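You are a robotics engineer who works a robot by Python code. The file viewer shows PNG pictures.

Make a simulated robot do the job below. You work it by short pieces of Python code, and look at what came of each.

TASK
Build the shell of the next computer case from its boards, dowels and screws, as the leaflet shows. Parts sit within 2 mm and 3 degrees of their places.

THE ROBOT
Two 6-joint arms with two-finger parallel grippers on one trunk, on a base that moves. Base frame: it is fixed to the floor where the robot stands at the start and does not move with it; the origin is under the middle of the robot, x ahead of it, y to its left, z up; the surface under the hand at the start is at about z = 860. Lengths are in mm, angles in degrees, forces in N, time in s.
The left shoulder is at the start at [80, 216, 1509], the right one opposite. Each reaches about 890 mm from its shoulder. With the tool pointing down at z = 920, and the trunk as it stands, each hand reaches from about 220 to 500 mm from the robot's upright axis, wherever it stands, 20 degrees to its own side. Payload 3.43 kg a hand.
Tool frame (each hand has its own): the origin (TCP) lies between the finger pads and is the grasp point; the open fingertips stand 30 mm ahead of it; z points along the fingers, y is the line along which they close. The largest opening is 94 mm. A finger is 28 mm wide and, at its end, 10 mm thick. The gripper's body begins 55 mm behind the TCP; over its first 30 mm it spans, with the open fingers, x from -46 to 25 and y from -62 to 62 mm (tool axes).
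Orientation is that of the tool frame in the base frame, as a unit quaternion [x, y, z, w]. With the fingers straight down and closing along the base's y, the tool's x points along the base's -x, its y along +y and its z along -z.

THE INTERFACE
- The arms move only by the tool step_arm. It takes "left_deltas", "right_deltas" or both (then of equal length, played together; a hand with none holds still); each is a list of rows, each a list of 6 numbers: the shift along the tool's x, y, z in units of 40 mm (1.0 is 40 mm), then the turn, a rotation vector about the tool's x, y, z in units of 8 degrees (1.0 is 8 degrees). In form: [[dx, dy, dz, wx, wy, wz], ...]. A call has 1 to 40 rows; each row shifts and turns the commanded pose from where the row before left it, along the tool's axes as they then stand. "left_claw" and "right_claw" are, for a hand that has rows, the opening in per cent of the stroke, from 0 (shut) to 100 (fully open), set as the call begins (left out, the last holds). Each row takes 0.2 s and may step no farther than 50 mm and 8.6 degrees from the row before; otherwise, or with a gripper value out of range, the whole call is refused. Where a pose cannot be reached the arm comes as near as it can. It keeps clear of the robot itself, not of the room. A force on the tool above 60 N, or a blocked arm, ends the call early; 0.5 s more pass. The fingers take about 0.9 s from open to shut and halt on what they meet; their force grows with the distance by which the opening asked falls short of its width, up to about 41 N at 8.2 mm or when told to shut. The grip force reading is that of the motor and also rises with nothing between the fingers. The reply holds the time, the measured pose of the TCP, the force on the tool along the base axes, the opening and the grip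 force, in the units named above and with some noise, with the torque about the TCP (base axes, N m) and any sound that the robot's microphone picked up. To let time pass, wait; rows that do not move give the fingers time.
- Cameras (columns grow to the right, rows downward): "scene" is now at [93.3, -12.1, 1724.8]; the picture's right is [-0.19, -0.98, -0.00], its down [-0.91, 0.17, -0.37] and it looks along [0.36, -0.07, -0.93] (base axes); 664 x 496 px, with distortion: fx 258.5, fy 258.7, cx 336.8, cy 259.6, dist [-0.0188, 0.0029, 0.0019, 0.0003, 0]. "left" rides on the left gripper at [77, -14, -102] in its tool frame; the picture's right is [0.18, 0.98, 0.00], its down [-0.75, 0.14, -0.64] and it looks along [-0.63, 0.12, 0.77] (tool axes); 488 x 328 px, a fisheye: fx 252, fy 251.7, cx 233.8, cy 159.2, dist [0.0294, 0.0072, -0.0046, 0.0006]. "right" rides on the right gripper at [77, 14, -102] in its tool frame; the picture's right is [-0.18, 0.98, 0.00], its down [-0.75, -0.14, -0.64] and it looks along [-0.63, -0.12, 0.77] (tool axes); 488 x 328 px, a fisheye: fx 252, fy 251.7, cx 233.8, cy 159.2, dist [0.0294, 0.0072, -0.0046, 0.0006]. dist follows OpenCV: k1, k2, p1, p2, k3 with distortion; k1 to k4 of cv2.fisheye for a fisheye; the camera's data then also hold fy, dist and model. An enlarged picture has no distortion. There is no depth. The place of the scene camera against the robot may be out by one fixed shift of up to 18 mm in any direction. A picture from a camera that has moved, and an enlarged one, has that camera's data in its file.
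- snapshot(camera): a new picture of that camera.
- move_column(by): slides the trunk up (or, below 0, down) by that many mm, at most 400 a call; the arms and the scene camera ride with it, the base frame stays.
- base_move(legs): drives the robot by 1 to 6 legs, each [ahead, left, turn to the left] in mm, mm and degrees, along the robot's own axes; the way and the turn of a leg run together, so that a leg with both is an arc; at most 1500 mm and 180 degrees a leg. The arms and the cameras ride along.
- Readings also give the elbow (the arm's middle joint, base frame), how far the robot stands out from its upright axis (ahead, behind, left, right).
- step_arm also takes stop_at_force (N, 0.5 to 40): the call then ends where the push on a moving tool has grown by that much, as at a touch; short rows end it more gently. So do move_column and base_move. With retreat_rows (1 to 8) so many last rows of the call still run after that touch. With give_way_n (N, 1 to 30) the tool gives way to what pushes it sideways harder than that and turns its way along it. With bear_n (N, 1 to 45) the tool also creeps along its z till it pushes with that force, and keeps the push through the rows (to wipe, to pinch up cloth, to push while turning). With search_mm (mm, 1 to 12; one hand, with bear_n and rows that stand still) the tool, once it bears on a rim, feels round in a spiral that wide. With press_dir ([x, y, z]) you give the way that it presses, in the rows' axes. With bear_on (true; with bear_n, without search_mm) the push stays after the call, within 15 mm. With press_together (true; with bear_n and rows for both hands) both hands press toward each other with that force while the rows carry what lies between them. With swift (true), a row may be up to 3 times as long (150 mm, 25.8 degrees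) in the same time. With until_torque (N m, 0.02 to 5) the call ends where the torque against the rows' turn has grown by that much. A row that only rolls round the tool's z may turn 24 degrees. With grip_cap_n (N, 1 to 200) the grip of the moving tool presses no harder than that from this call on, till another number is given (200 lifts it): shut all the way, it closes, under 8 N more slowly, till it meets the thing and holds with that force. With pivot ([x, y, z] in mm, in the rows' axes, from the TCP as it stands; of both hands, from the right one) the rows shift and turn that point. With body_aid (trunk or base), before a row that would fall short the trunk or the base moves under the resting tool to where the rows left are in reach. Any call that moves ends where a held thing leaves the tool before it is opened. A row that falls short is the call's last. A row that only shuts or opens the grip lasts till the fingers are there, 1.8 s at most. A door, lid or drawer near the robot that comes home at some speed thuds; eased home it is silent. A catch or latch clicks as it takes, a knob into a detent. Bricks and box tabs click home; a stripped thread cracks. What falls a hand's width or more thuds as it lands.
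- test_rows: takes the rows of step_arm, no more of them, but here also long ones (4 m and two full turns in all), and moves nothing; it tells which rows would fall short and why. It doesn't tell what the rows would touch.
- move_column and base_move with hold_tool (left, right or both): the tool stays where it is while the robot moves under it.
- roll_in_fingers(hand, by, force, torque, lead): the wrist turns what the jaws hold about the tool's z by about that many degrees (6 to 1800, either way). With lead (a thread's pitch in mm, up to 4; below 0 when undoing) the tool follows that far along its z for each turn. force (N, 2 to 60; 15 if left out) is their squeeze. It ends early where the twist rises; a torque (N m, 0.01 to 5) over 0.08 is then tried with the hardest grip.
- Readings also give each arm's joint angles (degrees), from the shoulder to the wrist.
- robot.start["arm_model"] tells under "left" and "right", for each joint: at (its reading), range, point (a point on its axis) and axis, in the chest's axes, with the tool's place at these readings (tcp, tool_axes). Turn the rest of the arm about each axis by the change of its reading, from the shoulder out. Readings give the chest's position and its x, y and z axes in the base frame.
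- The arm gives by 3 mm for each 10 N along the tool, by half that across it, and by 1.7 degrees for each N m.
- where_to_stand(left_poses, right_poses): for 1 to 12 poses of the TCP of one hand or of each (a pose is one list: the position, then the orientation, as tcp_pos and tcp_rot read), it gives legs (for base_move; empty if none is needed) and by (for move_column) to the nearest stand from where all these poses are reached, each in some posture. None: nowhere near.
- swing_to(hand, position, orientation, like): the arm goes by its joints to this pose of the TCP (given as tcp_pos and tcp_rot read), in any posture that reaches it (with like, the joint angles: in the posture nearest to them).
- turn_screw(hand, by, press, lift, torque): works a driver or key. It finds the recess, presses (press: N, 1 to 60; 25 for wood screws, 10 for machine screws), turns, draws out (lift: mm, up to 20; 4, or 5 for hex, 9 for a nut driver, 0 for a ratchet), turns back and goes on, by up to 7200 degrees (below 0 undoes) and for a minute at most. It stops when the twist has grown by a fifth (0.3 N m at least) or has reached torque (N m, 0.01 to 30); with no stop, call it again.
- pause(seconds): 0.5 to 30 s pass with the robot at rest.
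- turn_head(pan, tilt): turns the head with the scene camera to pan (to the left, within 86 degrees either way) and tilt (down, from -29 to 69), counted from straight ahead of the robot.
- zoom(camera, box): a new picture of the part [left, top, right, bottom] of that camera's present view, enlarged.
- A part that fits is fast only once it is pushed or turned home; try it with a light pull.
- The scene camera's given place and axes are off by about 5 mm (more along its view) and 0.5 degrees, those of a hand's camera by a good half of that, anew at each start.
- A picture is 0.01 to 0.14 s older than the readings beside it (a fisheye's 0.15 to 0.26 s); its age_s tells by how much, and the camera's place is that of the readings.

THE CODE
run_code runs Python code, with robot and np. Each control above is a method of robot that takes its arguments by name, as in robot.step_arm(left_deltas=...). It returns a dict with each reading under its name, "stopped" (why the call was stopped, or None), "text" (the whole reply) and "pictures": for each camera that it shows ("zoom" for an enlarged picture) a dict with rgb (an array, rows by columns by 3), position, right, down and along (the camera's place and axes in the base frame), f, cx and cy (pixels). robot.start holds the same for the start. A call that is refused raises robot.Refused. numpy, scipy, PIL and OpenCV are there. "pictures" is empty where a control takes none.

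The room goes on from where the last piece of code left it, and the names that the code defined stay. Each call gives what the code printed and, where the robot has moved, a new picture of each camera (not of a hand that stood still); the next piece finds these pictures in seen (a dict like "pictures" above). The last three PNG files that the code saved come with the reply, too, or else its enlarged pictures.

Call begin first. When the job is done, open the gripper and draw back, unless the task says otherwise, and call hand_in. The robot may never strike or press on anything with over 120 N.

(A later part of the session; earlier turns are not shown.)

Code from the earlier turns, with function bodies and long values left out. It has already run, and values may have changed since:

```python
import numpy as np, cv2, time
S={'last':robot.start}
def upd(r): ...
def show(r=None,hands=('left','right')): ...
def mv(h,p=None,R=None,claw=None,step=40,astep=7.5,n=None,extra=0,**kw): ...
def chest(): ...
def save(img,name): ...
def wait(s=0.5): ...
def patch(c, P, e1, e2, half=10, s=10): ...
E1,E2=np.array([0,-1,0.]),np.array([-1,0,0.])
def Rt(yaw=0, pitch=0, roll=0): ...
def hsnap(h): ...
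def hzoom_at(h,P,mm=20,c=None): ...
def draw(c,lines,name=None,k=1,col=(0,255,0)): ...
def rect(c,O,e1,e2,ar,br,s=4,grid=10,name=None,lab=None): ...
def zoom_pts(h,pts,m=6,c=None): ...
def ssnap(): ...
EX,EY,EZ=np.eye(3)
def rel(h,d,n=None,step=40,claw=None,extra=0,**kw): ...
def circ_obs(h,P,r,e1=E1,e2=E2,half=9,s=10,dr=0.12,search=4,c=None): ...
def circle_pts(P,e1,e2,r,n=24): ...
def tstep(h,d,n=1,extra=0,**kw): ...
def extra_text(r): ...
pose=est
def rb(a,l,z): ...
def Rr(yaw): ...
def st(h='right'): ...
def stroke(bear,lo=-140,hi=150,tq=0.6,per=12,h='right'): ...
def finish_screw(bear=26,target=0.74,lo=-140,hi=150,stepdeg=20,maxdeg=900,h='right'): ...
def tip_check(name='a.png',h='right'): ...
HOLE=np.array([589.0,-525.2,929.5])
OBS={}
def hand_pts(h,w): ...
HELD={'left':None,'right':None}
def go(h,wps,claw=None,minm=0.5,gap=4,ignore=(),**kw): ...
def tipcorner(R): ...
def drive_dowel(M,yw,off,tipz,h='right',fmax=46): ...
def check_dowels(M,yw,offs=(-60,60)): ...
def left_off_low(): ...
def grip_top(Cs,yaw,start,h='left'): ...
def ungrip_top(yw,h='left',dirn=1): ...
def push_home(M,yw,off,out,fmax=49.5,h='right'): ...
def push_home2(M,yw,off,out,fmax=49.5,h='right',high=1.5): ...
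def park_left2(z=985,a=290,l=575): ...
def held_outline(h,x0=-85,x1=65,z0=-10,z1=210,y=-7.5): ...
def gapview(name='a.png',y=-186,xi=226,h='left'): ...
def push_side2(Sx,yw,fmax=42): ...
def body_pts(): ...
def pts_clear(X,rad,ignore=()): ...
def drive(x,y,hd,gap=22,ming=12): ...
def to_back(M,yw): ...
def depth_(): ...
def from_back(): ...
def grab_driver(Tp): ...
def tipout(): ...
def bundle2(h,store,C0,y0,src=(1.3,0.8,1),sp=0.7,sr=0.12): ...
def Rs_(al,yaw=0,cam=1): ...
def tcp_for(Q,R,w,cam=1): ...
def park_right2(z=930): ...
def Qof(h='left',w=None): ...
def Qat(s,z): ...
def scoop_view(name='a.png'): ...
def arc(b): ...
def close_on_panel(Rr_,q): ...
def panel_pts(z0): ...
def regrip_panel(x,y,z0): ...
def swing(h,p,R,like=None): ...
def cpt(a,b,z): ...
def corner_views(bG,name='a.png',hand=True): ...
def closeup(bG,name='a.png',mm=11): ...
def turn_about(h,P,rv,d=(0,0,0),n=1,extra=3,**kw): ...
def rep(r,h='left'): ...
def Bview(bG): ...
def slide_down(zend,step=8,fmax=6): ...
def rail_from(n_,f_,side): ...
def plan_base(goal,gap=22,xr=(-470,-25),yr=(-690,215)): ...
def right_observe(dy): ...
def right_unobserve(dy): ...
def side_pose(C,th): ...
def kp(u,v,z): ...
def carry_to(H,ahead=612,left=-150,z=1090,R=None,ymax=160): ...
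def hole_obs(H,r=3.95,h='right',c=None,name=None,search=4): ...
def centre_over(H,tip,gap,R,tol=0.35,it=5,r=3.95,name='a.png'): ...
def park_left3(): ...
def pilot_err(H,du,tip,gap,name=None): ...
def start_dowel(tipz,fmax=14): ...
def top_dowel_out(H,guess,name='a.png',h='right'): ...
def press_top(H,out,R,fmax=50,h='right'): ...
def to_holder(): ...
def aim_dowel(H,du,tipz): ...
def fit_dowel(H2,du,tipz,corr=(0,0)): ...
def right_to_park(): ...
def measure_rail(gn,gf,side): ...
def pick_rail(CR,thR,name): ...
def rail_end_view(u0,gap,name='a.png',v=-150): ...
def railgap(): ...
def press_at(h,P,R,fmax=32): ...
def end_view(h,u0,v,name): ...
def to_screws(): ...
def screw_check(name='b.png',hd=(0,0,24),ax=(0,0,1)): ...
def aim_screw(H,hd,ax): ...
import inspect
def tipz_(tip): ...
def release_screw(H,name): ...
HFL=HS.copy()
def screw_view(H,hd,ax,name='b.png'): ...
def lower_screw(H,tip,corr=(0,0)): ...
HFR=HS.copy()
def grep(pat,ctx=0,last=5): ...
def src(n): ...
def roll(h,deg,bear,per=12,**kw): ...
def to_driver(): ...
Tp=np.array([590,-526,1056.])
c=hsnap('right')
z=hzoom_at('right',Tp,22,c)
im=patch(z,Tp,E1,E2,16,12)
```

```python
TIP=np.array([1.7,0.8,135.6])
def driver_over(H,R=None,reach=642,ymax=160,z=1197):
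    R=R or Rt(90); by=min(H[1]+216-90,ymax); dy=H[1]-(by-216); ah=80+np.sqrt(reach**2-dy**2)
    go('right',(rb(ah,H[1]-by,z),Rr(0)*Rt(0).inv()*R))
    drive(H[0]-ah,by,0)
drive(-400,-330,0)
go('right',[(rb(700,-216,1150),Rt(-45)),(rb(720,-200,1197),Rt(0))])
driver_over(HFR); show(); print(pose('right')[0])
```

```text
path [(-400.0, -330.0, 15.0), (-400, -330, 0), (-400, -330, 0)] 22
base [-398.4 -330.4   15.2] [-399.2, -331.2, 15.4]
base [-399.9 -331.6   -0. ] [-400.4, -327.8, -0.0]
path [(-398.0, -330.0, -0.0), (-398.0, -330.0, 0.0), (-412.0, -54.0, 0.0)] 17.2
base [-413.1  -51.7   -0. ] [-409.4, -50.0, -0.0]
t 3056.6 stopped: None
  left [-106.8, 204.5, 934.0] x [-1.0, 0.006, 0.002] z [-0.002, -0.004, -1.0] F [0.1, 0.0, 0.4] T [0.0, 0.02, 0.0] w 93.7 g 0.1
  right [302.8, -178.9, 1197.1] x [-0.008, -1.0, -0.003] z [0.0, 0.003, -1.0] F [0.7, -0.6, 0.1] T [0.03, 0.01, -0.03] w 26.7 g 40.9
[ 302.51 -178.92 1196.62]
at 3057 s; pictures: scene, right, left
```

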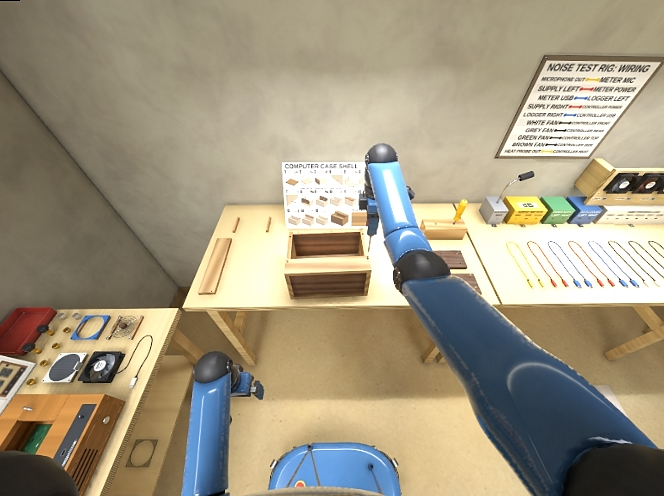

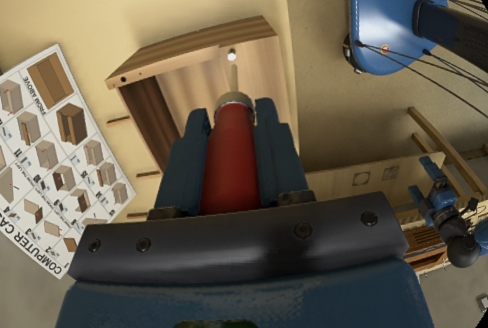

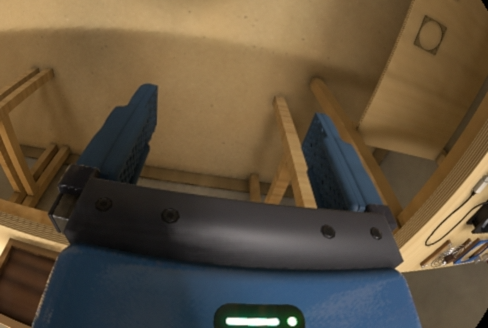

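```python
def head_top(H,out=17.3,name='a.png',search=3):
    o=circ_obs('right',[H[0],H[1],1025+out],3.85,half=9,s=12,dr=0.1,search=search)
    p,R=pose('right'); print('head',o['P'],round(o['r'],2),round(o['sc'],3),'tip',p+R.apply(TIP))
    zz=hzoom_at('right',o['P']+[0,0,5],16); draw(zz,[circle_pts(o['P'],EX,EY,3.85),[p+R.apply(TIP)],circle_pts(p+R.apply(TIP-[0,0,7.5]),EX,EY,3)],name,1.4)
    return o
def side_view(H,name='c.png',z0=1015,z1=1085,s=9):
    c=ssnap(); H=np.array(H,float); zz=zoom_pts('scene',[[H[0],H[1],z0],[H[0],H[1],z1]],6)
    d=H-zz['position']; d[2]=0; d/=np.linalg.norm(d); sd=np.cross(d,EZ)
    return rect(zz,[H[0],H[1],0],sd,-EZ,(-20,20),(-z1,-z0),s,5,name)
wait(); o=head_top(HFR); side_view(HFR);
```

```text
head [ 303.65 -178.97 1042.3 ] 3.89 0.078 tip [ 301.45 -178.59 1061.64]
at 3057 s; pictures: scene, a.png, c.png
```

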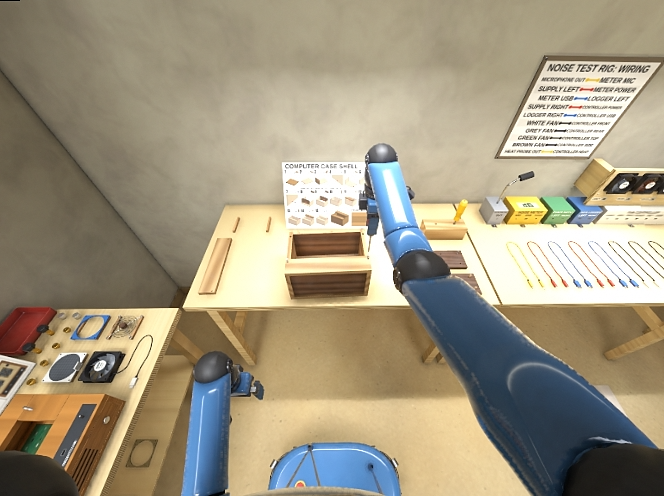

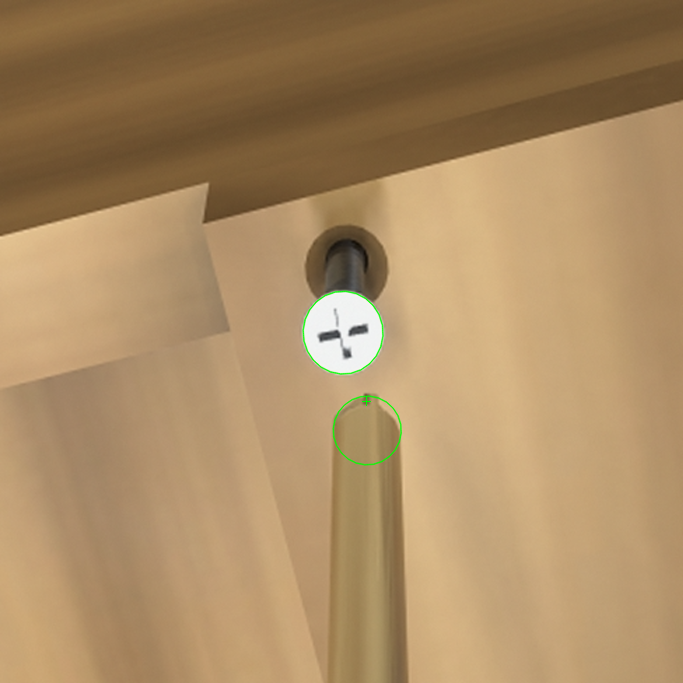

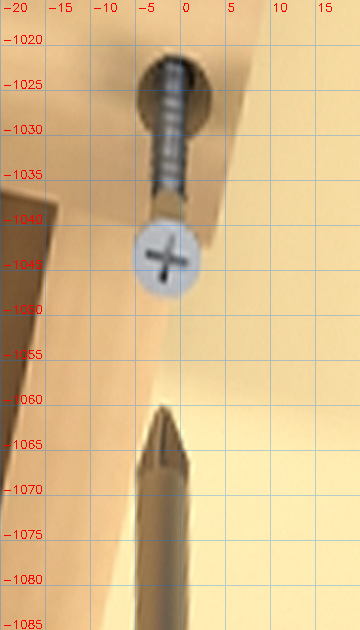

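```python
HELD['right']=None
def align_top(Hd,gap=4,tol=0.45):
    for i in range(4):
        e=Hd+[0,0,gap]-tipz_(TIP)
        if i and np.hypot(e[0],e[1])<tol and abs(e[2])<1.2: break
        rel('right',e*([1,1,1] if i==0 else [0.7,0.7,0.7]),n=max(1,int(np.linalg.norm(e)/4))); wait()
        o=circ_obs('right',Hd,3.85,half=9,s=12,dr=0.1,search=2)
        if o['sc']>0.04: Hd=o['P']
        print('  ',Hd,round(o['sc'],3),tipz_(TIP)-Hd)
    return Hd
Hd=align_top(o['P']); o=head_top(Hd,search=1.5); side_view(HFR,z0=1020,z1=1065,s=13);
```

```text
[ 304.39 -179.93 1042.3 ] 0.052 [-0.19 -0.15  3.92]
head [ 304.39 -179.93 1042.3 ] 3.9 0.052 tip [ 304.2  -180.08 1046.22]
at 3059 s; pictures: scene, right, a.png, c.png
```

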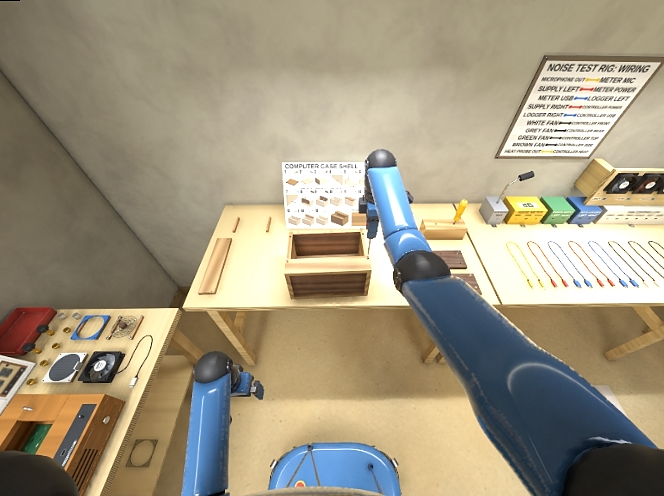

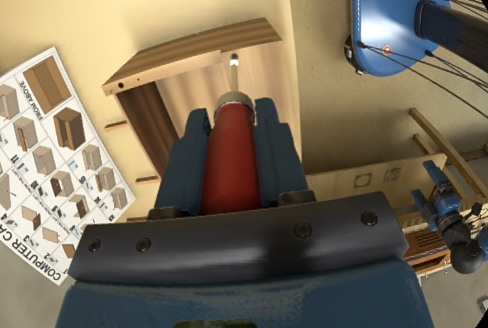

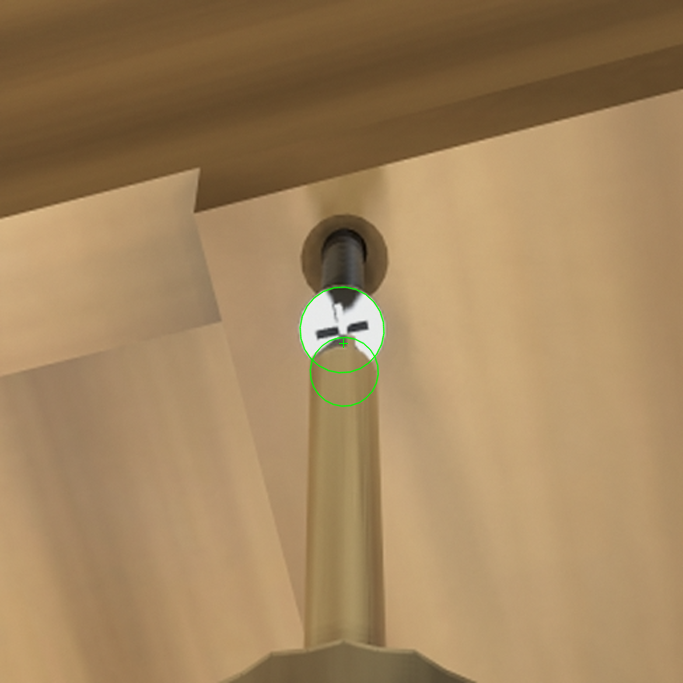

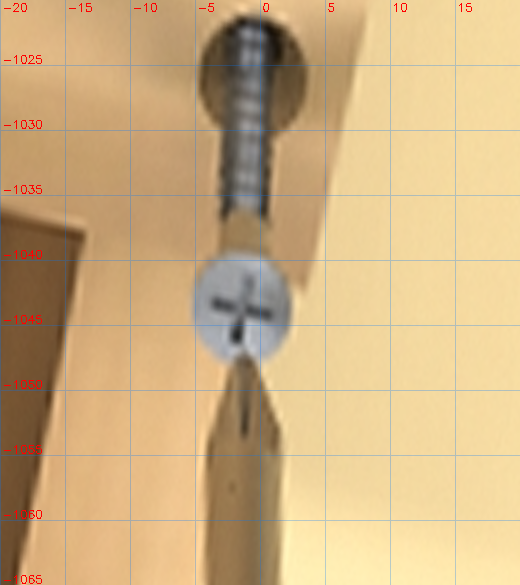

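```python
def ease_in(Hd):
    for i in range(8):
        e=tipz_(TIP)-Hd; k=0.6 if e[2]>0.5 else 0
        r=rel('right',[-k*e[0],-k*e[1],-1.8],n=2,extra=3,stop_at_force=9); F=np.array(r.get('right_mean force',r['right_wrist_force'])); print(tipz_(TIP)-Hd,F)
        if F[2]>6 or r['stopped']: break
ease_in(Hd); o=head_top(Hd,search=1.0); side_view(HFR,z0=1020,z1=1065,s=13);
```

```text
[ 0.68 -0.95  2.66] [ 0.3   0.03 -0.89]
[0.36 0.15 0.79] [-0.46 -0.12 -1.22]
[ 0.06  0.23 -1.56] [ 0.37  0.17 -0.35]
[-0.56 -0.12 -0.92] [0.18 0.13 2.31]
[-0.74  0.23 -0.94] [-0.18 -0.16  6.13]
head [ 303.8  -179.64 1042.3 ] 3.88 0.048 tip [ 303.65 -179.7  1041.36]
at 3065 s; pictures: scene, right, a.png, c.png
```

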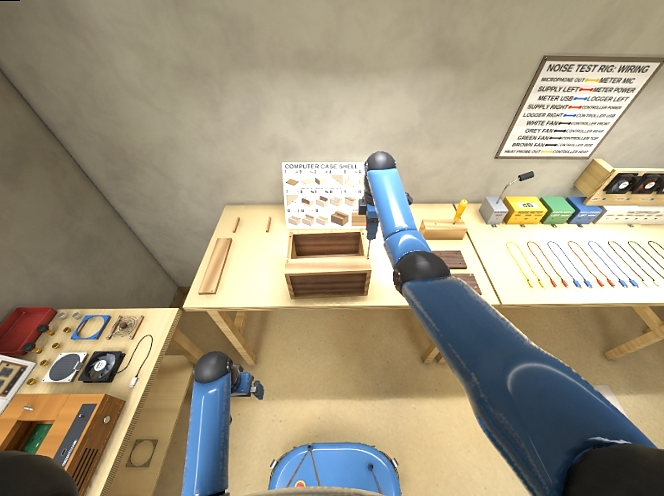

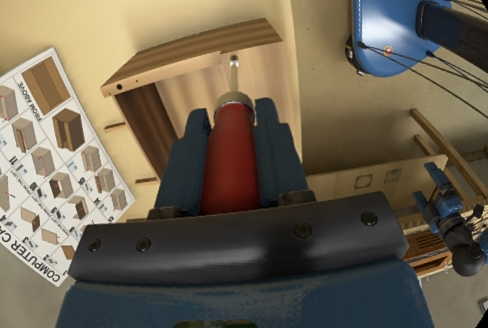

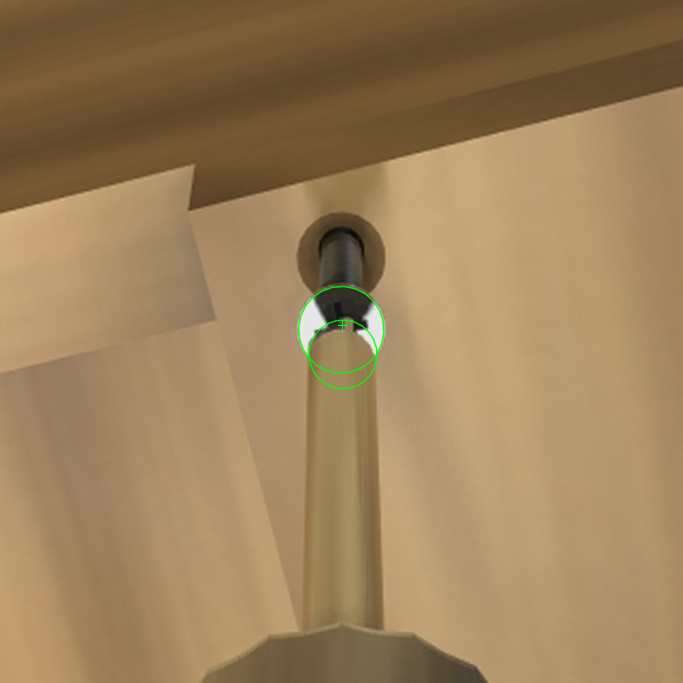

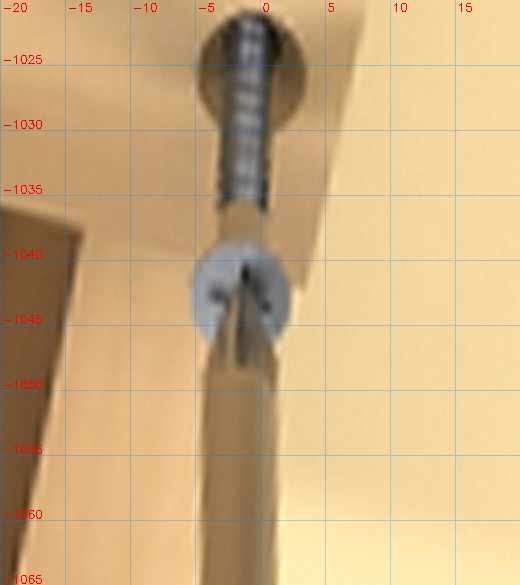

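```python
def roll(h,deg,bear,per=12,**kw):
    n=int(np.ceil(abs(deg)/per)); rows=[[0,0,0,0,0,deg/n/8]]*n
    r=upd(robot.step_arm(**{h+'_deltas':rows},bear_n=bear,pivot=[float(x) for x in TIP],**kw)); return r
r=upd(robot.step_arm(right_deltas=[[0]*6]*10,bear_n=25)); st()
q6=S['last']['right_joint angles'][6]; r=roll('right',150-q6,25,12,until_torque=0.7); st()
r=stroke(25,tq=0.7)
side_view(HFR,z0=1020,z1=1065,s=13);
```

```text
t 3067.3 tip [ 303.78 -179.54 1040.26] z [0.012, 0.003, -1.0] F [-0.2, 0.1, 23.3] tq 0.02 q6 -81.8  
  t 3071.9 tip [ 304.47 -179.99 1038.17] z [0.016, -0.0, -1.0] F [-0.5, -0.7, 24.4] tq -0.10 q6 149.6  
  t 3081.8 tip [ 305.21 -178.95 1036.73] z [0.01, 0.002, -1.0] F [-1.0, -1.6, 23.0] tq -0.16 q6 149.1
at 3082 s; pictures: scene, right, c.png
```

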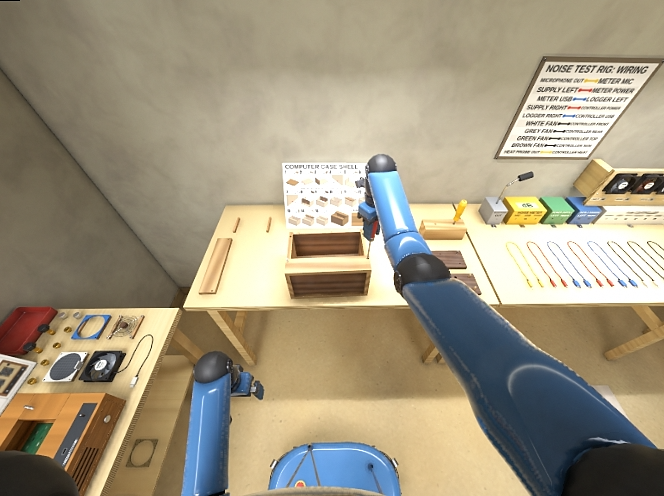

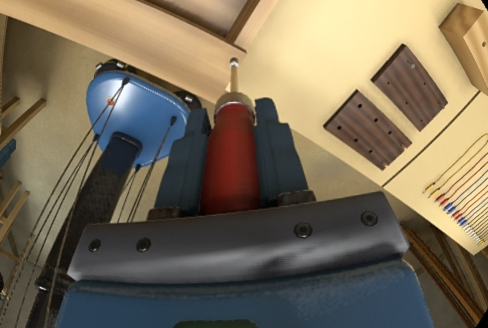

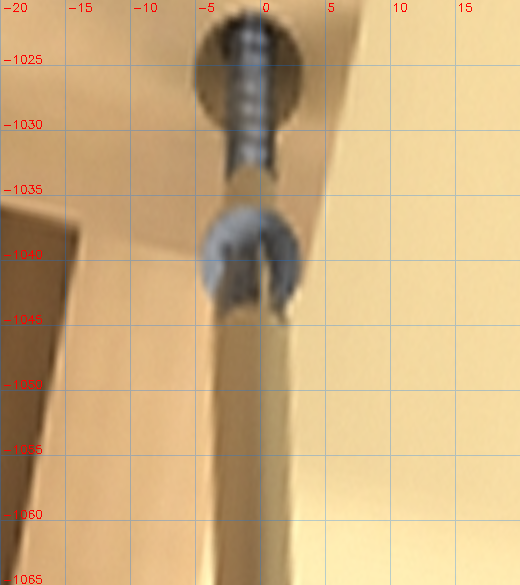

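```python
for i in range(4):
    r=stroke(25,tq=0.7)
    if r['stopped'] or extra_text(r): break
side_view(HFR,z0=1015,z1=1060,s=13);
```

```text
t 3091.9 tip [ 304.2  -179.5  1034.53] z [0.015, -0.001, -1.0] F [0.5, -0.6, 23.1] tq -0.17 q6 149.7  
  t 3101.9 tip [ 305.2  -178.73 1034.07] z [0.017, -0.0, -1.0] F [-0.6, -0.6, 24.5] tq -0.18 q6 149.3  
  t 3111.8 tip [ 305.13 -178.94 1032.32] z [0.013, 0.004, -1.0] F [0.6, -0.3, 23.1] tq -0.20 q6 149.1  
  t 3122.0 tip [ 305.13 -178.68 1030.38] z [0.019, 0.006, -1.0] F [0.0, -0.4, 23.3] tq -0.24 q6 149.2
at 3122 s; pictures: scene, right, c.png
```

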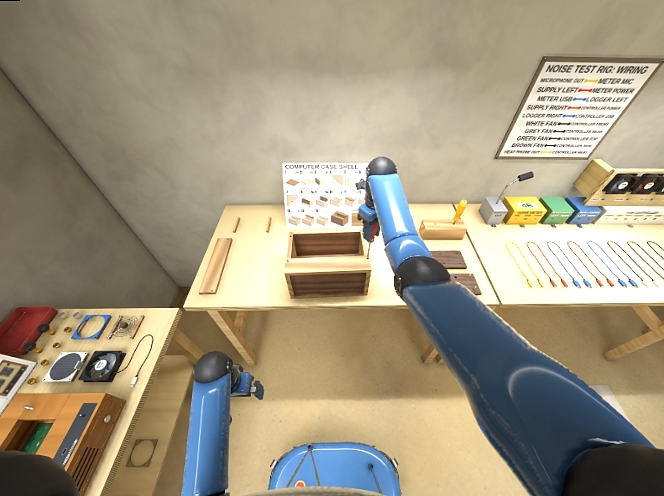

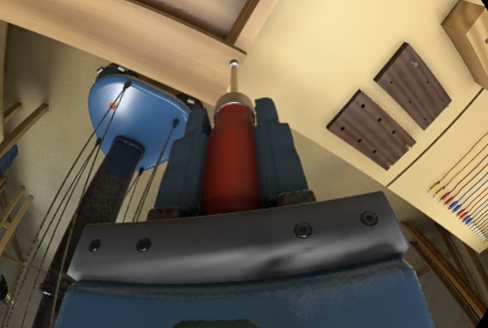

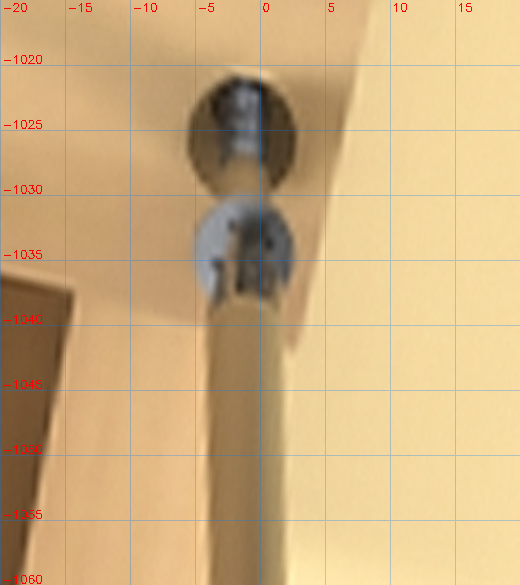

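```python
for i in range(4):
    r=stroke(25,tq=0.7)
    if r['stopped'] or extra_text(r): break
side_view(HFR,z0=1010,z1=1055,s=13);
```

```text
t 3131.9 tip [ 304.45 -178.42 1029.45] z [0.012, 0.006, -1.0] F [0.7, 0.5, 23.4] tq -0.29 q6 148.7  
  t 3142.2 tip [ 305.02 -178.58 1027.67] z [0.015, 0.008, -1.0] F [1.3, 0.6, 22.9] tq -0.27 q6 149.2  
  t 3152.4 tip [ 305.55 -178.66 1026.57] z [0.018, 0.004, -1.0] F [-0.2, -0.6, 22.4] tq -0.30 q6 148.7  
  t 3163.3 tip [ 305.52 -178.26 1025.34] z [0.016, 0.003, -1.0] F [0.8, -0.1, 23.6] tq -0.42 q6 148.8
at 3163 s; pictures: scene, right, c.png
```

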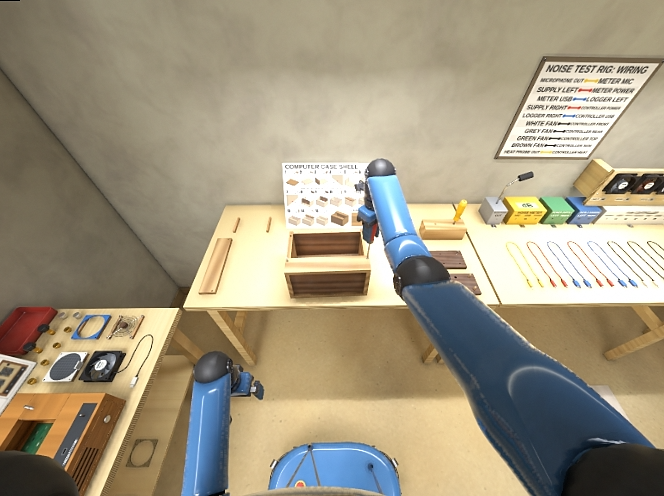

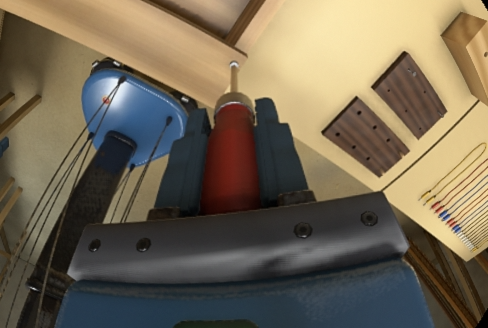

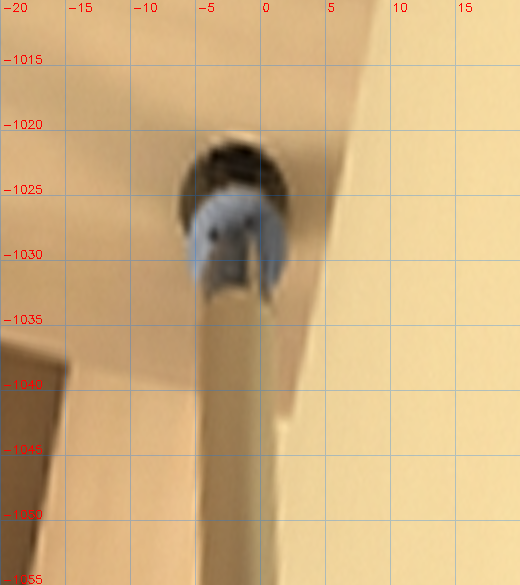

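```python
r=stroke(25,tq=0.65)
finish_screw()
side_view(HFR,z0=1010,z1=1055,s=13);
```

```text
t 3174.2 tip [ 304.86 -178.2  1023.98] z [0.019, 0.001, -1.0] F [0.1, 0.0, 22.9] tq -0.41 q6 149.1  
420 ['back', 0.41, 0.4, 0.41, 0.38, 0.03, 0.42, 0.33, 0.38, 0.39, 0.41, 0.39, 0.42, 0.43, 0.41, 'back', 0.42, 0.45, 0.46, 0.46, 0.47, 0.06, 0.97]
  t 3206.1 tip [ 303.33 -178.03 1021.92] z [0.004, 0.003, -1.0] F [-2.5, -0.5, 25.3] tq -0.97 q6 -0.8
at 3206 s; pictures: scene, right, c.png
```

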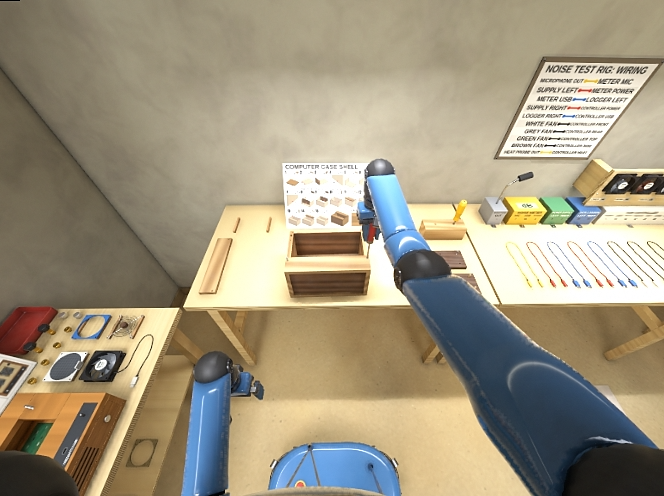

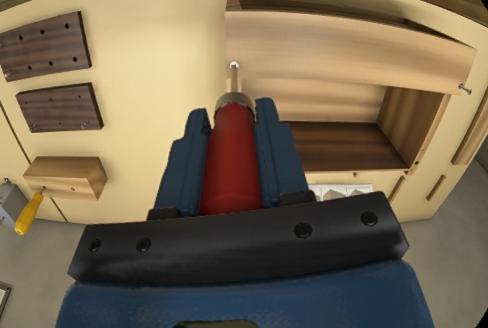

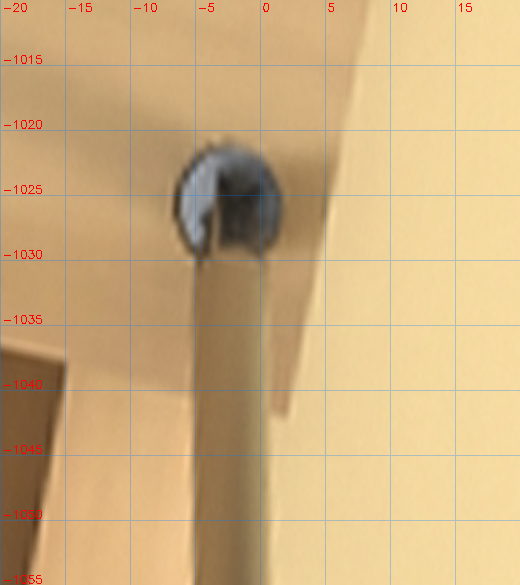

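```python
def leave_screw(H):
    r=upd(robot.step_arm(right_deltas=[[0,0,-0.05,0,0,-0.6]]*3)); st()
    tstep('right',[0,0,-16],8); st(); p,R=pose('right'); rel('right',[0,0,1197-p[2]],n=4); wait()
    o=circ_obs('right',[H[0],H[1],1025],4.0,half=9,s=12,dr=0.3,search=3); print(o['P'],o['r'],o['sc'])
    zz=hzoom_at('right',o['P'],14); draw(zz,[],'a.png',1.2); return o
o=leave_screw(HFR); OBS.pop('scFR')
HELD['right']=np.array([[0,0,z] for z in range(40,137,12)],float)
```

```text
t 3207.1 tip [ 302.69 -178.13 1021.56] z [0.01, 0.008, -1.0] F [0.6, 1.0, 13.3] tq 0.00 q6 -13.2  
  t 3209.1 tip [ 302.68 -179.72 1028.64] z [0.004, 0.004, -1.0] F [-0.4, -0.2, -1.3] tq 0.01 q6 -13.1  
[ 303.61 -178.3  1025.  ] 3.875927451615753 0.07528118789196014
at 3211 s; pictures: scene, right, left, a.png
```

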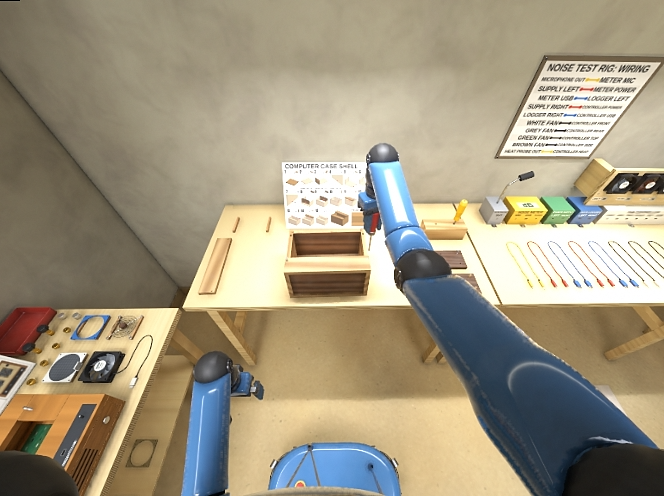

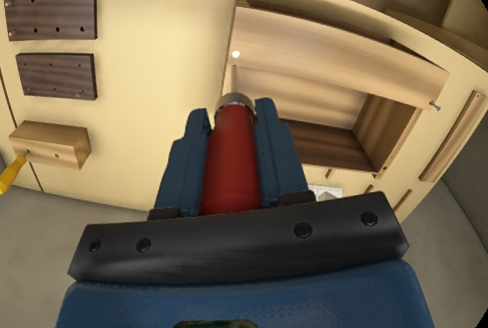

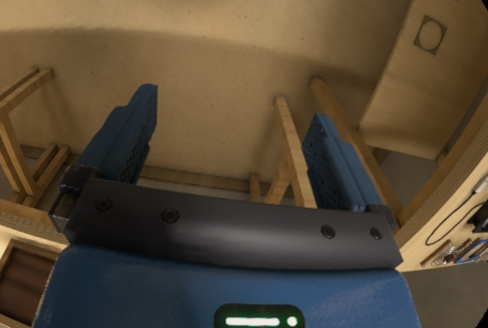

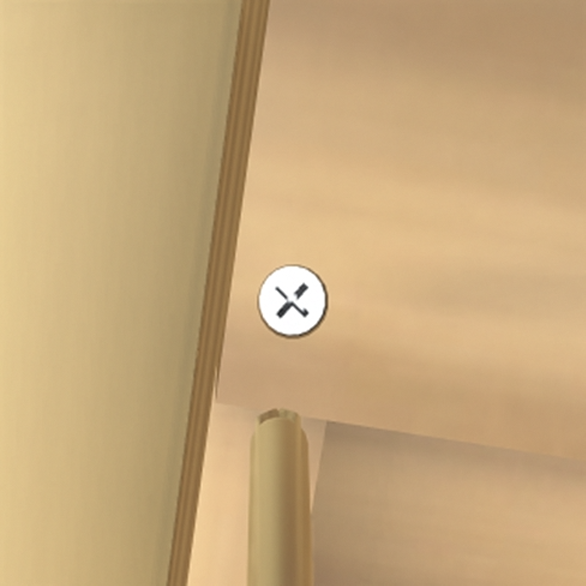

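```python
def cross_angle(P,r0=0.8,r1=2.2,name=None):
    zz=hzoom_at('right',P,10); im=patch(zz,P,EX,EY,5,20).astype(float).mean(2); n=im.shape[0]; c=(n-1)/2
    A=np.arange(0,360,2.); rr=np.linspace(r0,r1,10)*20
    X=c+np.cos(np.radians(A))[:,None]*rr; Y=c+np.sin(np.radians(A))[:,None]*rr
    v=cv2.remap(im.astype(np.float32),X.astype(np.float32),Y.astype(np.float32),cv2.INTER_LINEAR).mean(1)
    z=((v.mean()-v)*np.exp(4j*np.radians(A))).sum(); return np.degrees(np.angle(z))/4, abs(z)/len(A)
def tool_yaw():
    y=pose('right')[1].apply(EY); return np.degrees(np.arctan2(y[1],y[0]))-90
a,s_=cross_angle(o['P']); BITOFF=(a-tool_yaw()+45)%90-45; print(a,s_,tool_yaw(),BITOFF)
driver_over(HFL); wait(); o=head_top(HFL); a,s_=cross_angle(o['P']); print(a,s_,tool_yaw())
```

```text
-32.563152369484825 34.50677848816733 20.795595005945344 36.64125262456983
path [(-413.0, -51.0, -0.0), (-413.0, -51.0, 0.0), (-410.0, 160.0, 0.0)] 18.3
base [-410.3  159.4   -0. ] [-409.3, 163.2, 0.1]
head [ 289.44  105.38 1042.3 ] 3.63 0.023 tip [ 289.32  102.32 1061.53]
-41.76136329401641 0.3985506054196385 -269.6757363717755
at 3216 s; pictures: scene, right, left, a.png
```

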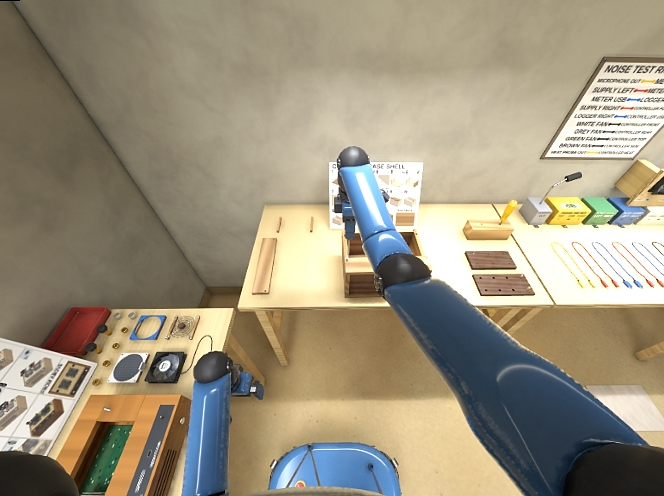

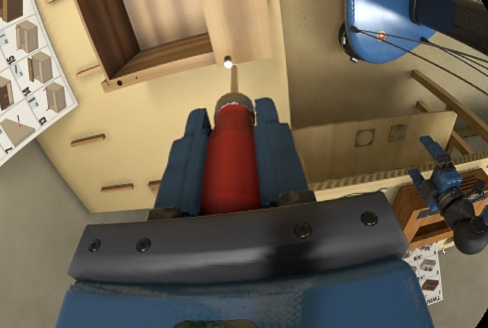

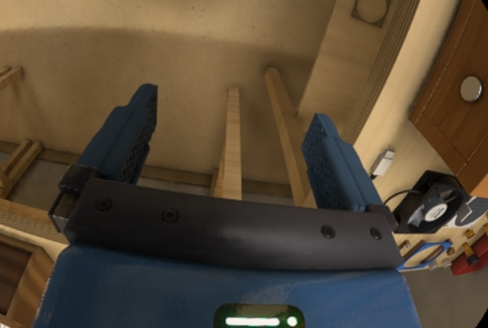

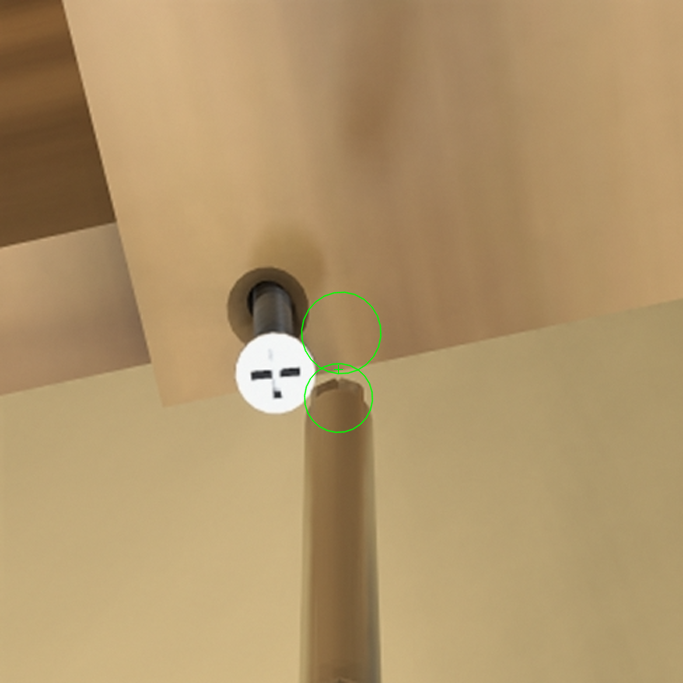

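```python
TIP=np.array([0.45,0.8,135.6])
o=head_top([295.5,108.5],search=4); a,s_=cross_angle(o['P']); print(a,s_,tool_yaw()); HFL=np.r_[o['P'][:2],1025]
side_view(HFL);
```

```text
head [ 296.45  108.02 1042.3 ] 3.89 0.078 tip [ 289.31  103.57 1061.53]
-5.637870073615539 28.419690668363593 -269.6757363717755
at 3216 s; pictures: a.png, c.png
```

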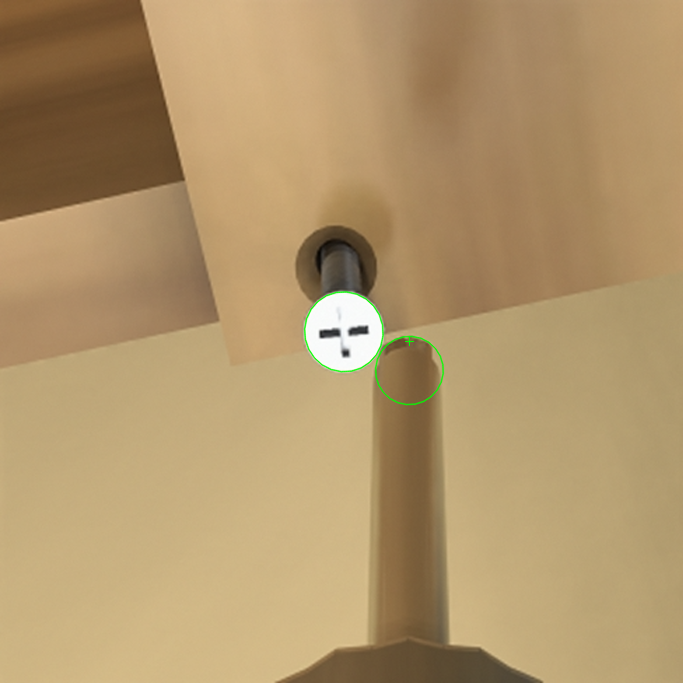

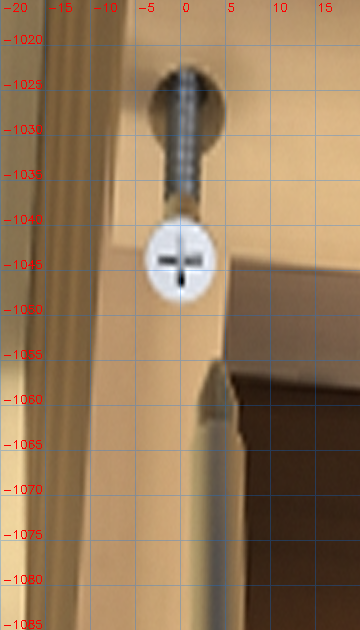

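```python
TIP=np.array([0.2,0.8,135.6]); HELD['right']=None
yw_=(a-BITOFF)%90; print(yw_); R=Rt(yw_); Hd=o['P']
mv('right',Hd+[0,0,17]-R.apply(TIP),R); wait(); o=head_top(Hd,name='b.png')
Hd=align_top(o['P']); o=head_top(Hd,search=1.5); side_view(HFL,z0=1020,z1=1065,s=13);
```

```text
47.72087730181463
head [ 295.89  107.22 1042.3 ] 3.89 0.078 tip [ 295.63  106.93 1058.14]
   [ 295.99  107.56 1042.3 ] 0.053 [ 0.52 -0.28  5.36]
   [ 296.69  107.82 1042.3 ] 0.051 [-0.53 -0.44  4.93]
   [ 296.07  107.09 1042.3 ] 0.051 [ 0.23 -0.1   2.68]
   [ 296.64  107.02 1042.3 ] 0.054 [ 0.57 -0.1   4.11]
head [ 296.64  107.03 1042.3 ] 3.87 0.053 tip [ 297.2   106.92 1046.41]
at 3223 s; pictures: scene, right, b.png, a.png, c.png
```

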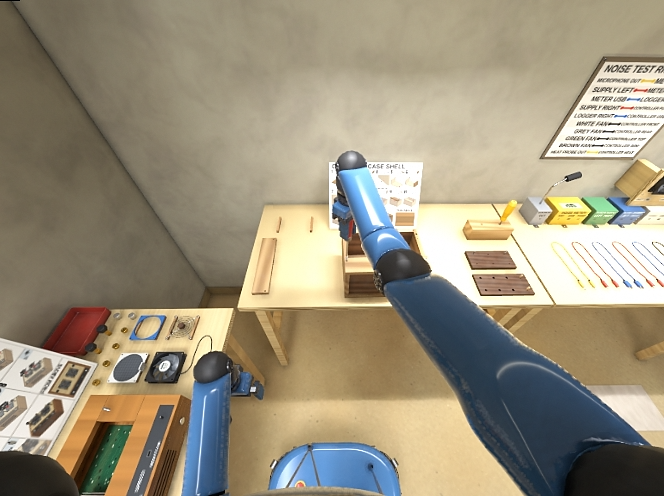

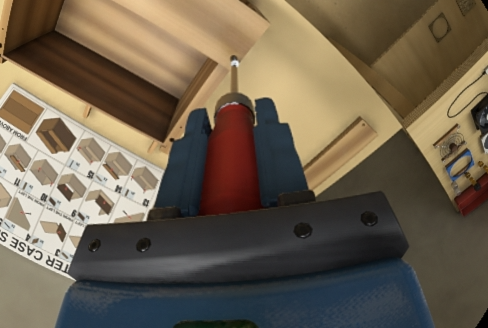

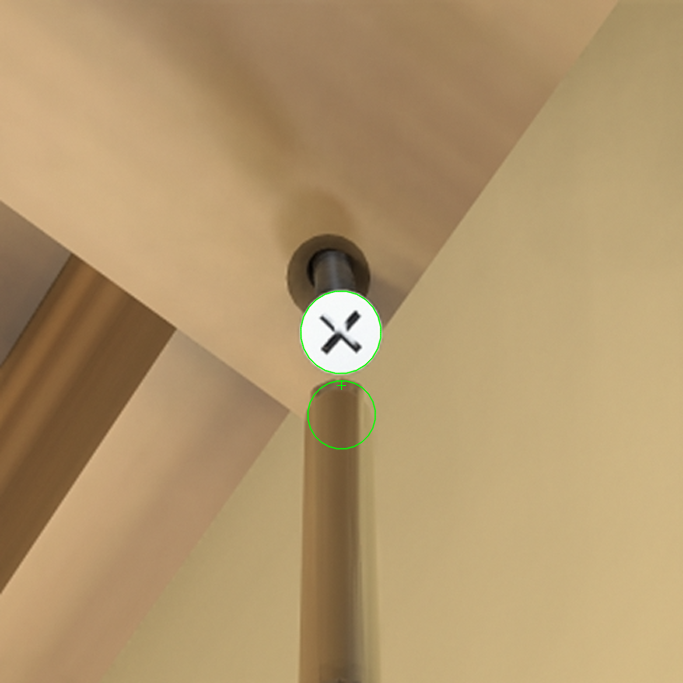

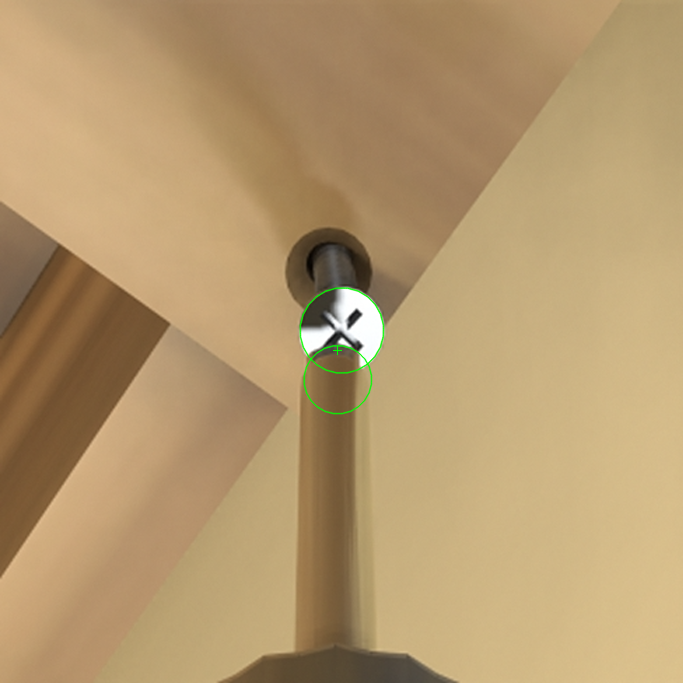

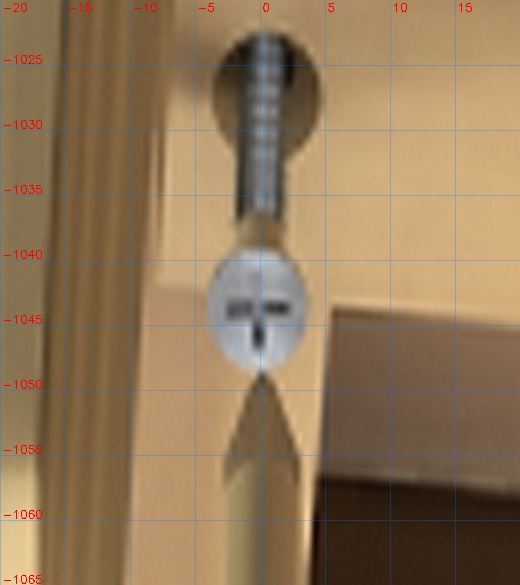

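```python
ease_in(Hd); side_view(HFL,'b.png',z0=1020,z1=1065,s=13)
e=tipz_(TIP)-Hd; assert e[2]<0 and np.hypot(*e[:2])<1.5
r=upd(robot.step_arm(right_deltas=[[0]*6]*10,bear_n=25)); st()
q6=S['last']['right_joint angles'][6]; r=roll('right',150-q6,25,12,until_torque=0.7); st()
r=stroke(25,tq=0.7)
side_view(HFL,z0=1020,z1=1065,s=13);
```

```text
[0.37 0.47 1.51] [-0.09  0.1  -0.85]
[-0.98  0.36  0.14] [ 0.07 -0.24 -1.01]
[-0.06  0.48 -0.78] [-0.08  0.01 -0.12]
[-0.99  0.19 -3.32] [0.75 0.11 0.38]
[-1.16  0.72 -2.76] [0.74 0.08 2.53]
[-0.63  0.43 -2.65] [-0.08 -0.04  5.66]
[-0.64  0.37 -3.88] [-0.22 -0.3   8.44]
  t 3233.3 tip [ 297.54  108.2  1038.59] z [0.01, 0.005, -1.0] F [-0.9, -1.5, 25.1] tq 0.02 q6 -33.4  
  t 3237.0 tip [ 298.16  106.63 1037.67] z [0.02, 0.0, -1.0] F [0.5, -2.4, 25.5] tq -0.11 q6 150.1  
  t 3247.0 tip [ 299.06  106.79 1036.08] z [0.011, -0.001, -1.0] F [0.0, -1.1, 22.0] tq -0.15 q6 149.8
at 3247 s; pictures: scene, right, b.png, c.png
```

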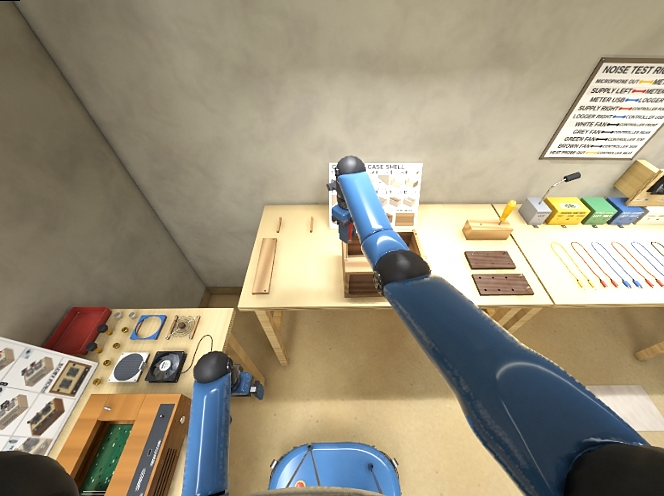

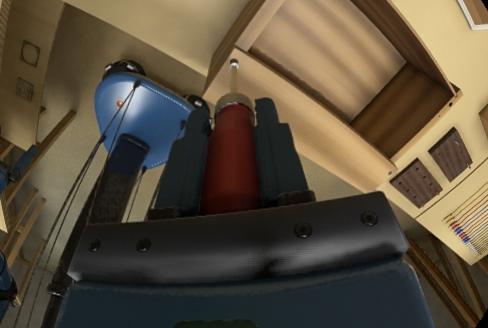

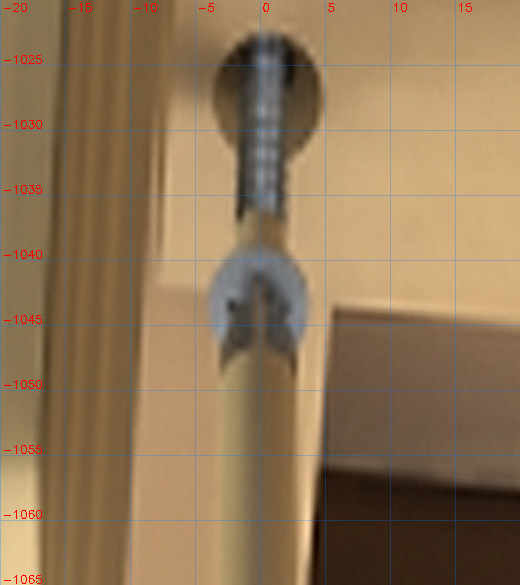

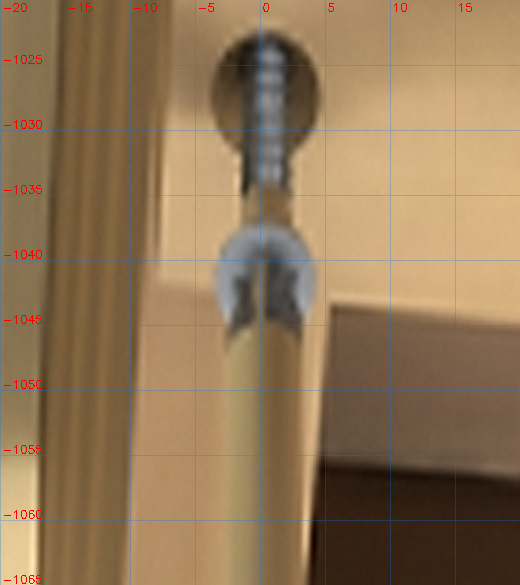

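```python
for i in range(8):
    r=stroke(25,tq=0.7)
    if r['stopped'] or extra_text(r): break
side_view(HFL,z0=1010,z1=1055,s=13);
```

```text
t 3257.0 tip [ 298.92  105.94 1035.04] z [0.021, -0.003, -1.0] F [1.3, -1.7, 25.1] tq -0.18 q6 149.5  
  t 3267.0 tip [ 298.54  106.98 1034.17] z [0.017, -0.005, -1.0] F [0.0, -2.4, 23.5] tq -0.21 q6 149.3  
  t 3276.9 tip [ 298.35  106.71 1032.08] z [0.013, -0.004, -1.0] F [0.4, -2.7, 22.2] tq -0.23 q6 149.4  
  t 3286.9 tip [ 298.15  106.85 1030.4 ] z [0.017, -0.001, -1.0] F [-0.5, -2.8, 24.4] tq -0.26 q6 148.9  
  t 3296.7 tip [ 298.61  106.91 1028.83] z [0.015, -0.002, -1.0] F [0.5, -1.5, 24.1] tq -0.30 q6 149.2  
  t 3306.6 tip [ 297.88  107.24 1028.16] z [0.014, -0.003, -1.0] F [0.2, -1.7, 23.5] tq -0.34 q6 149.2  
  t 3317.2 tip [ 297.82  107.12 1026.39] z [0.014, -0.006, -1.0] F [0.2, -3.0, 23.0] tq -0.33 q6 148.8  
  t 3327.6 tip [ 298.31  106.64 1024.86] z [0.016, -0.004, -1.0] F [1.0, -2.1, 23.1] tq -0.37 q6 149.4
at 3328 s; pictures: scene, right, c.png
```

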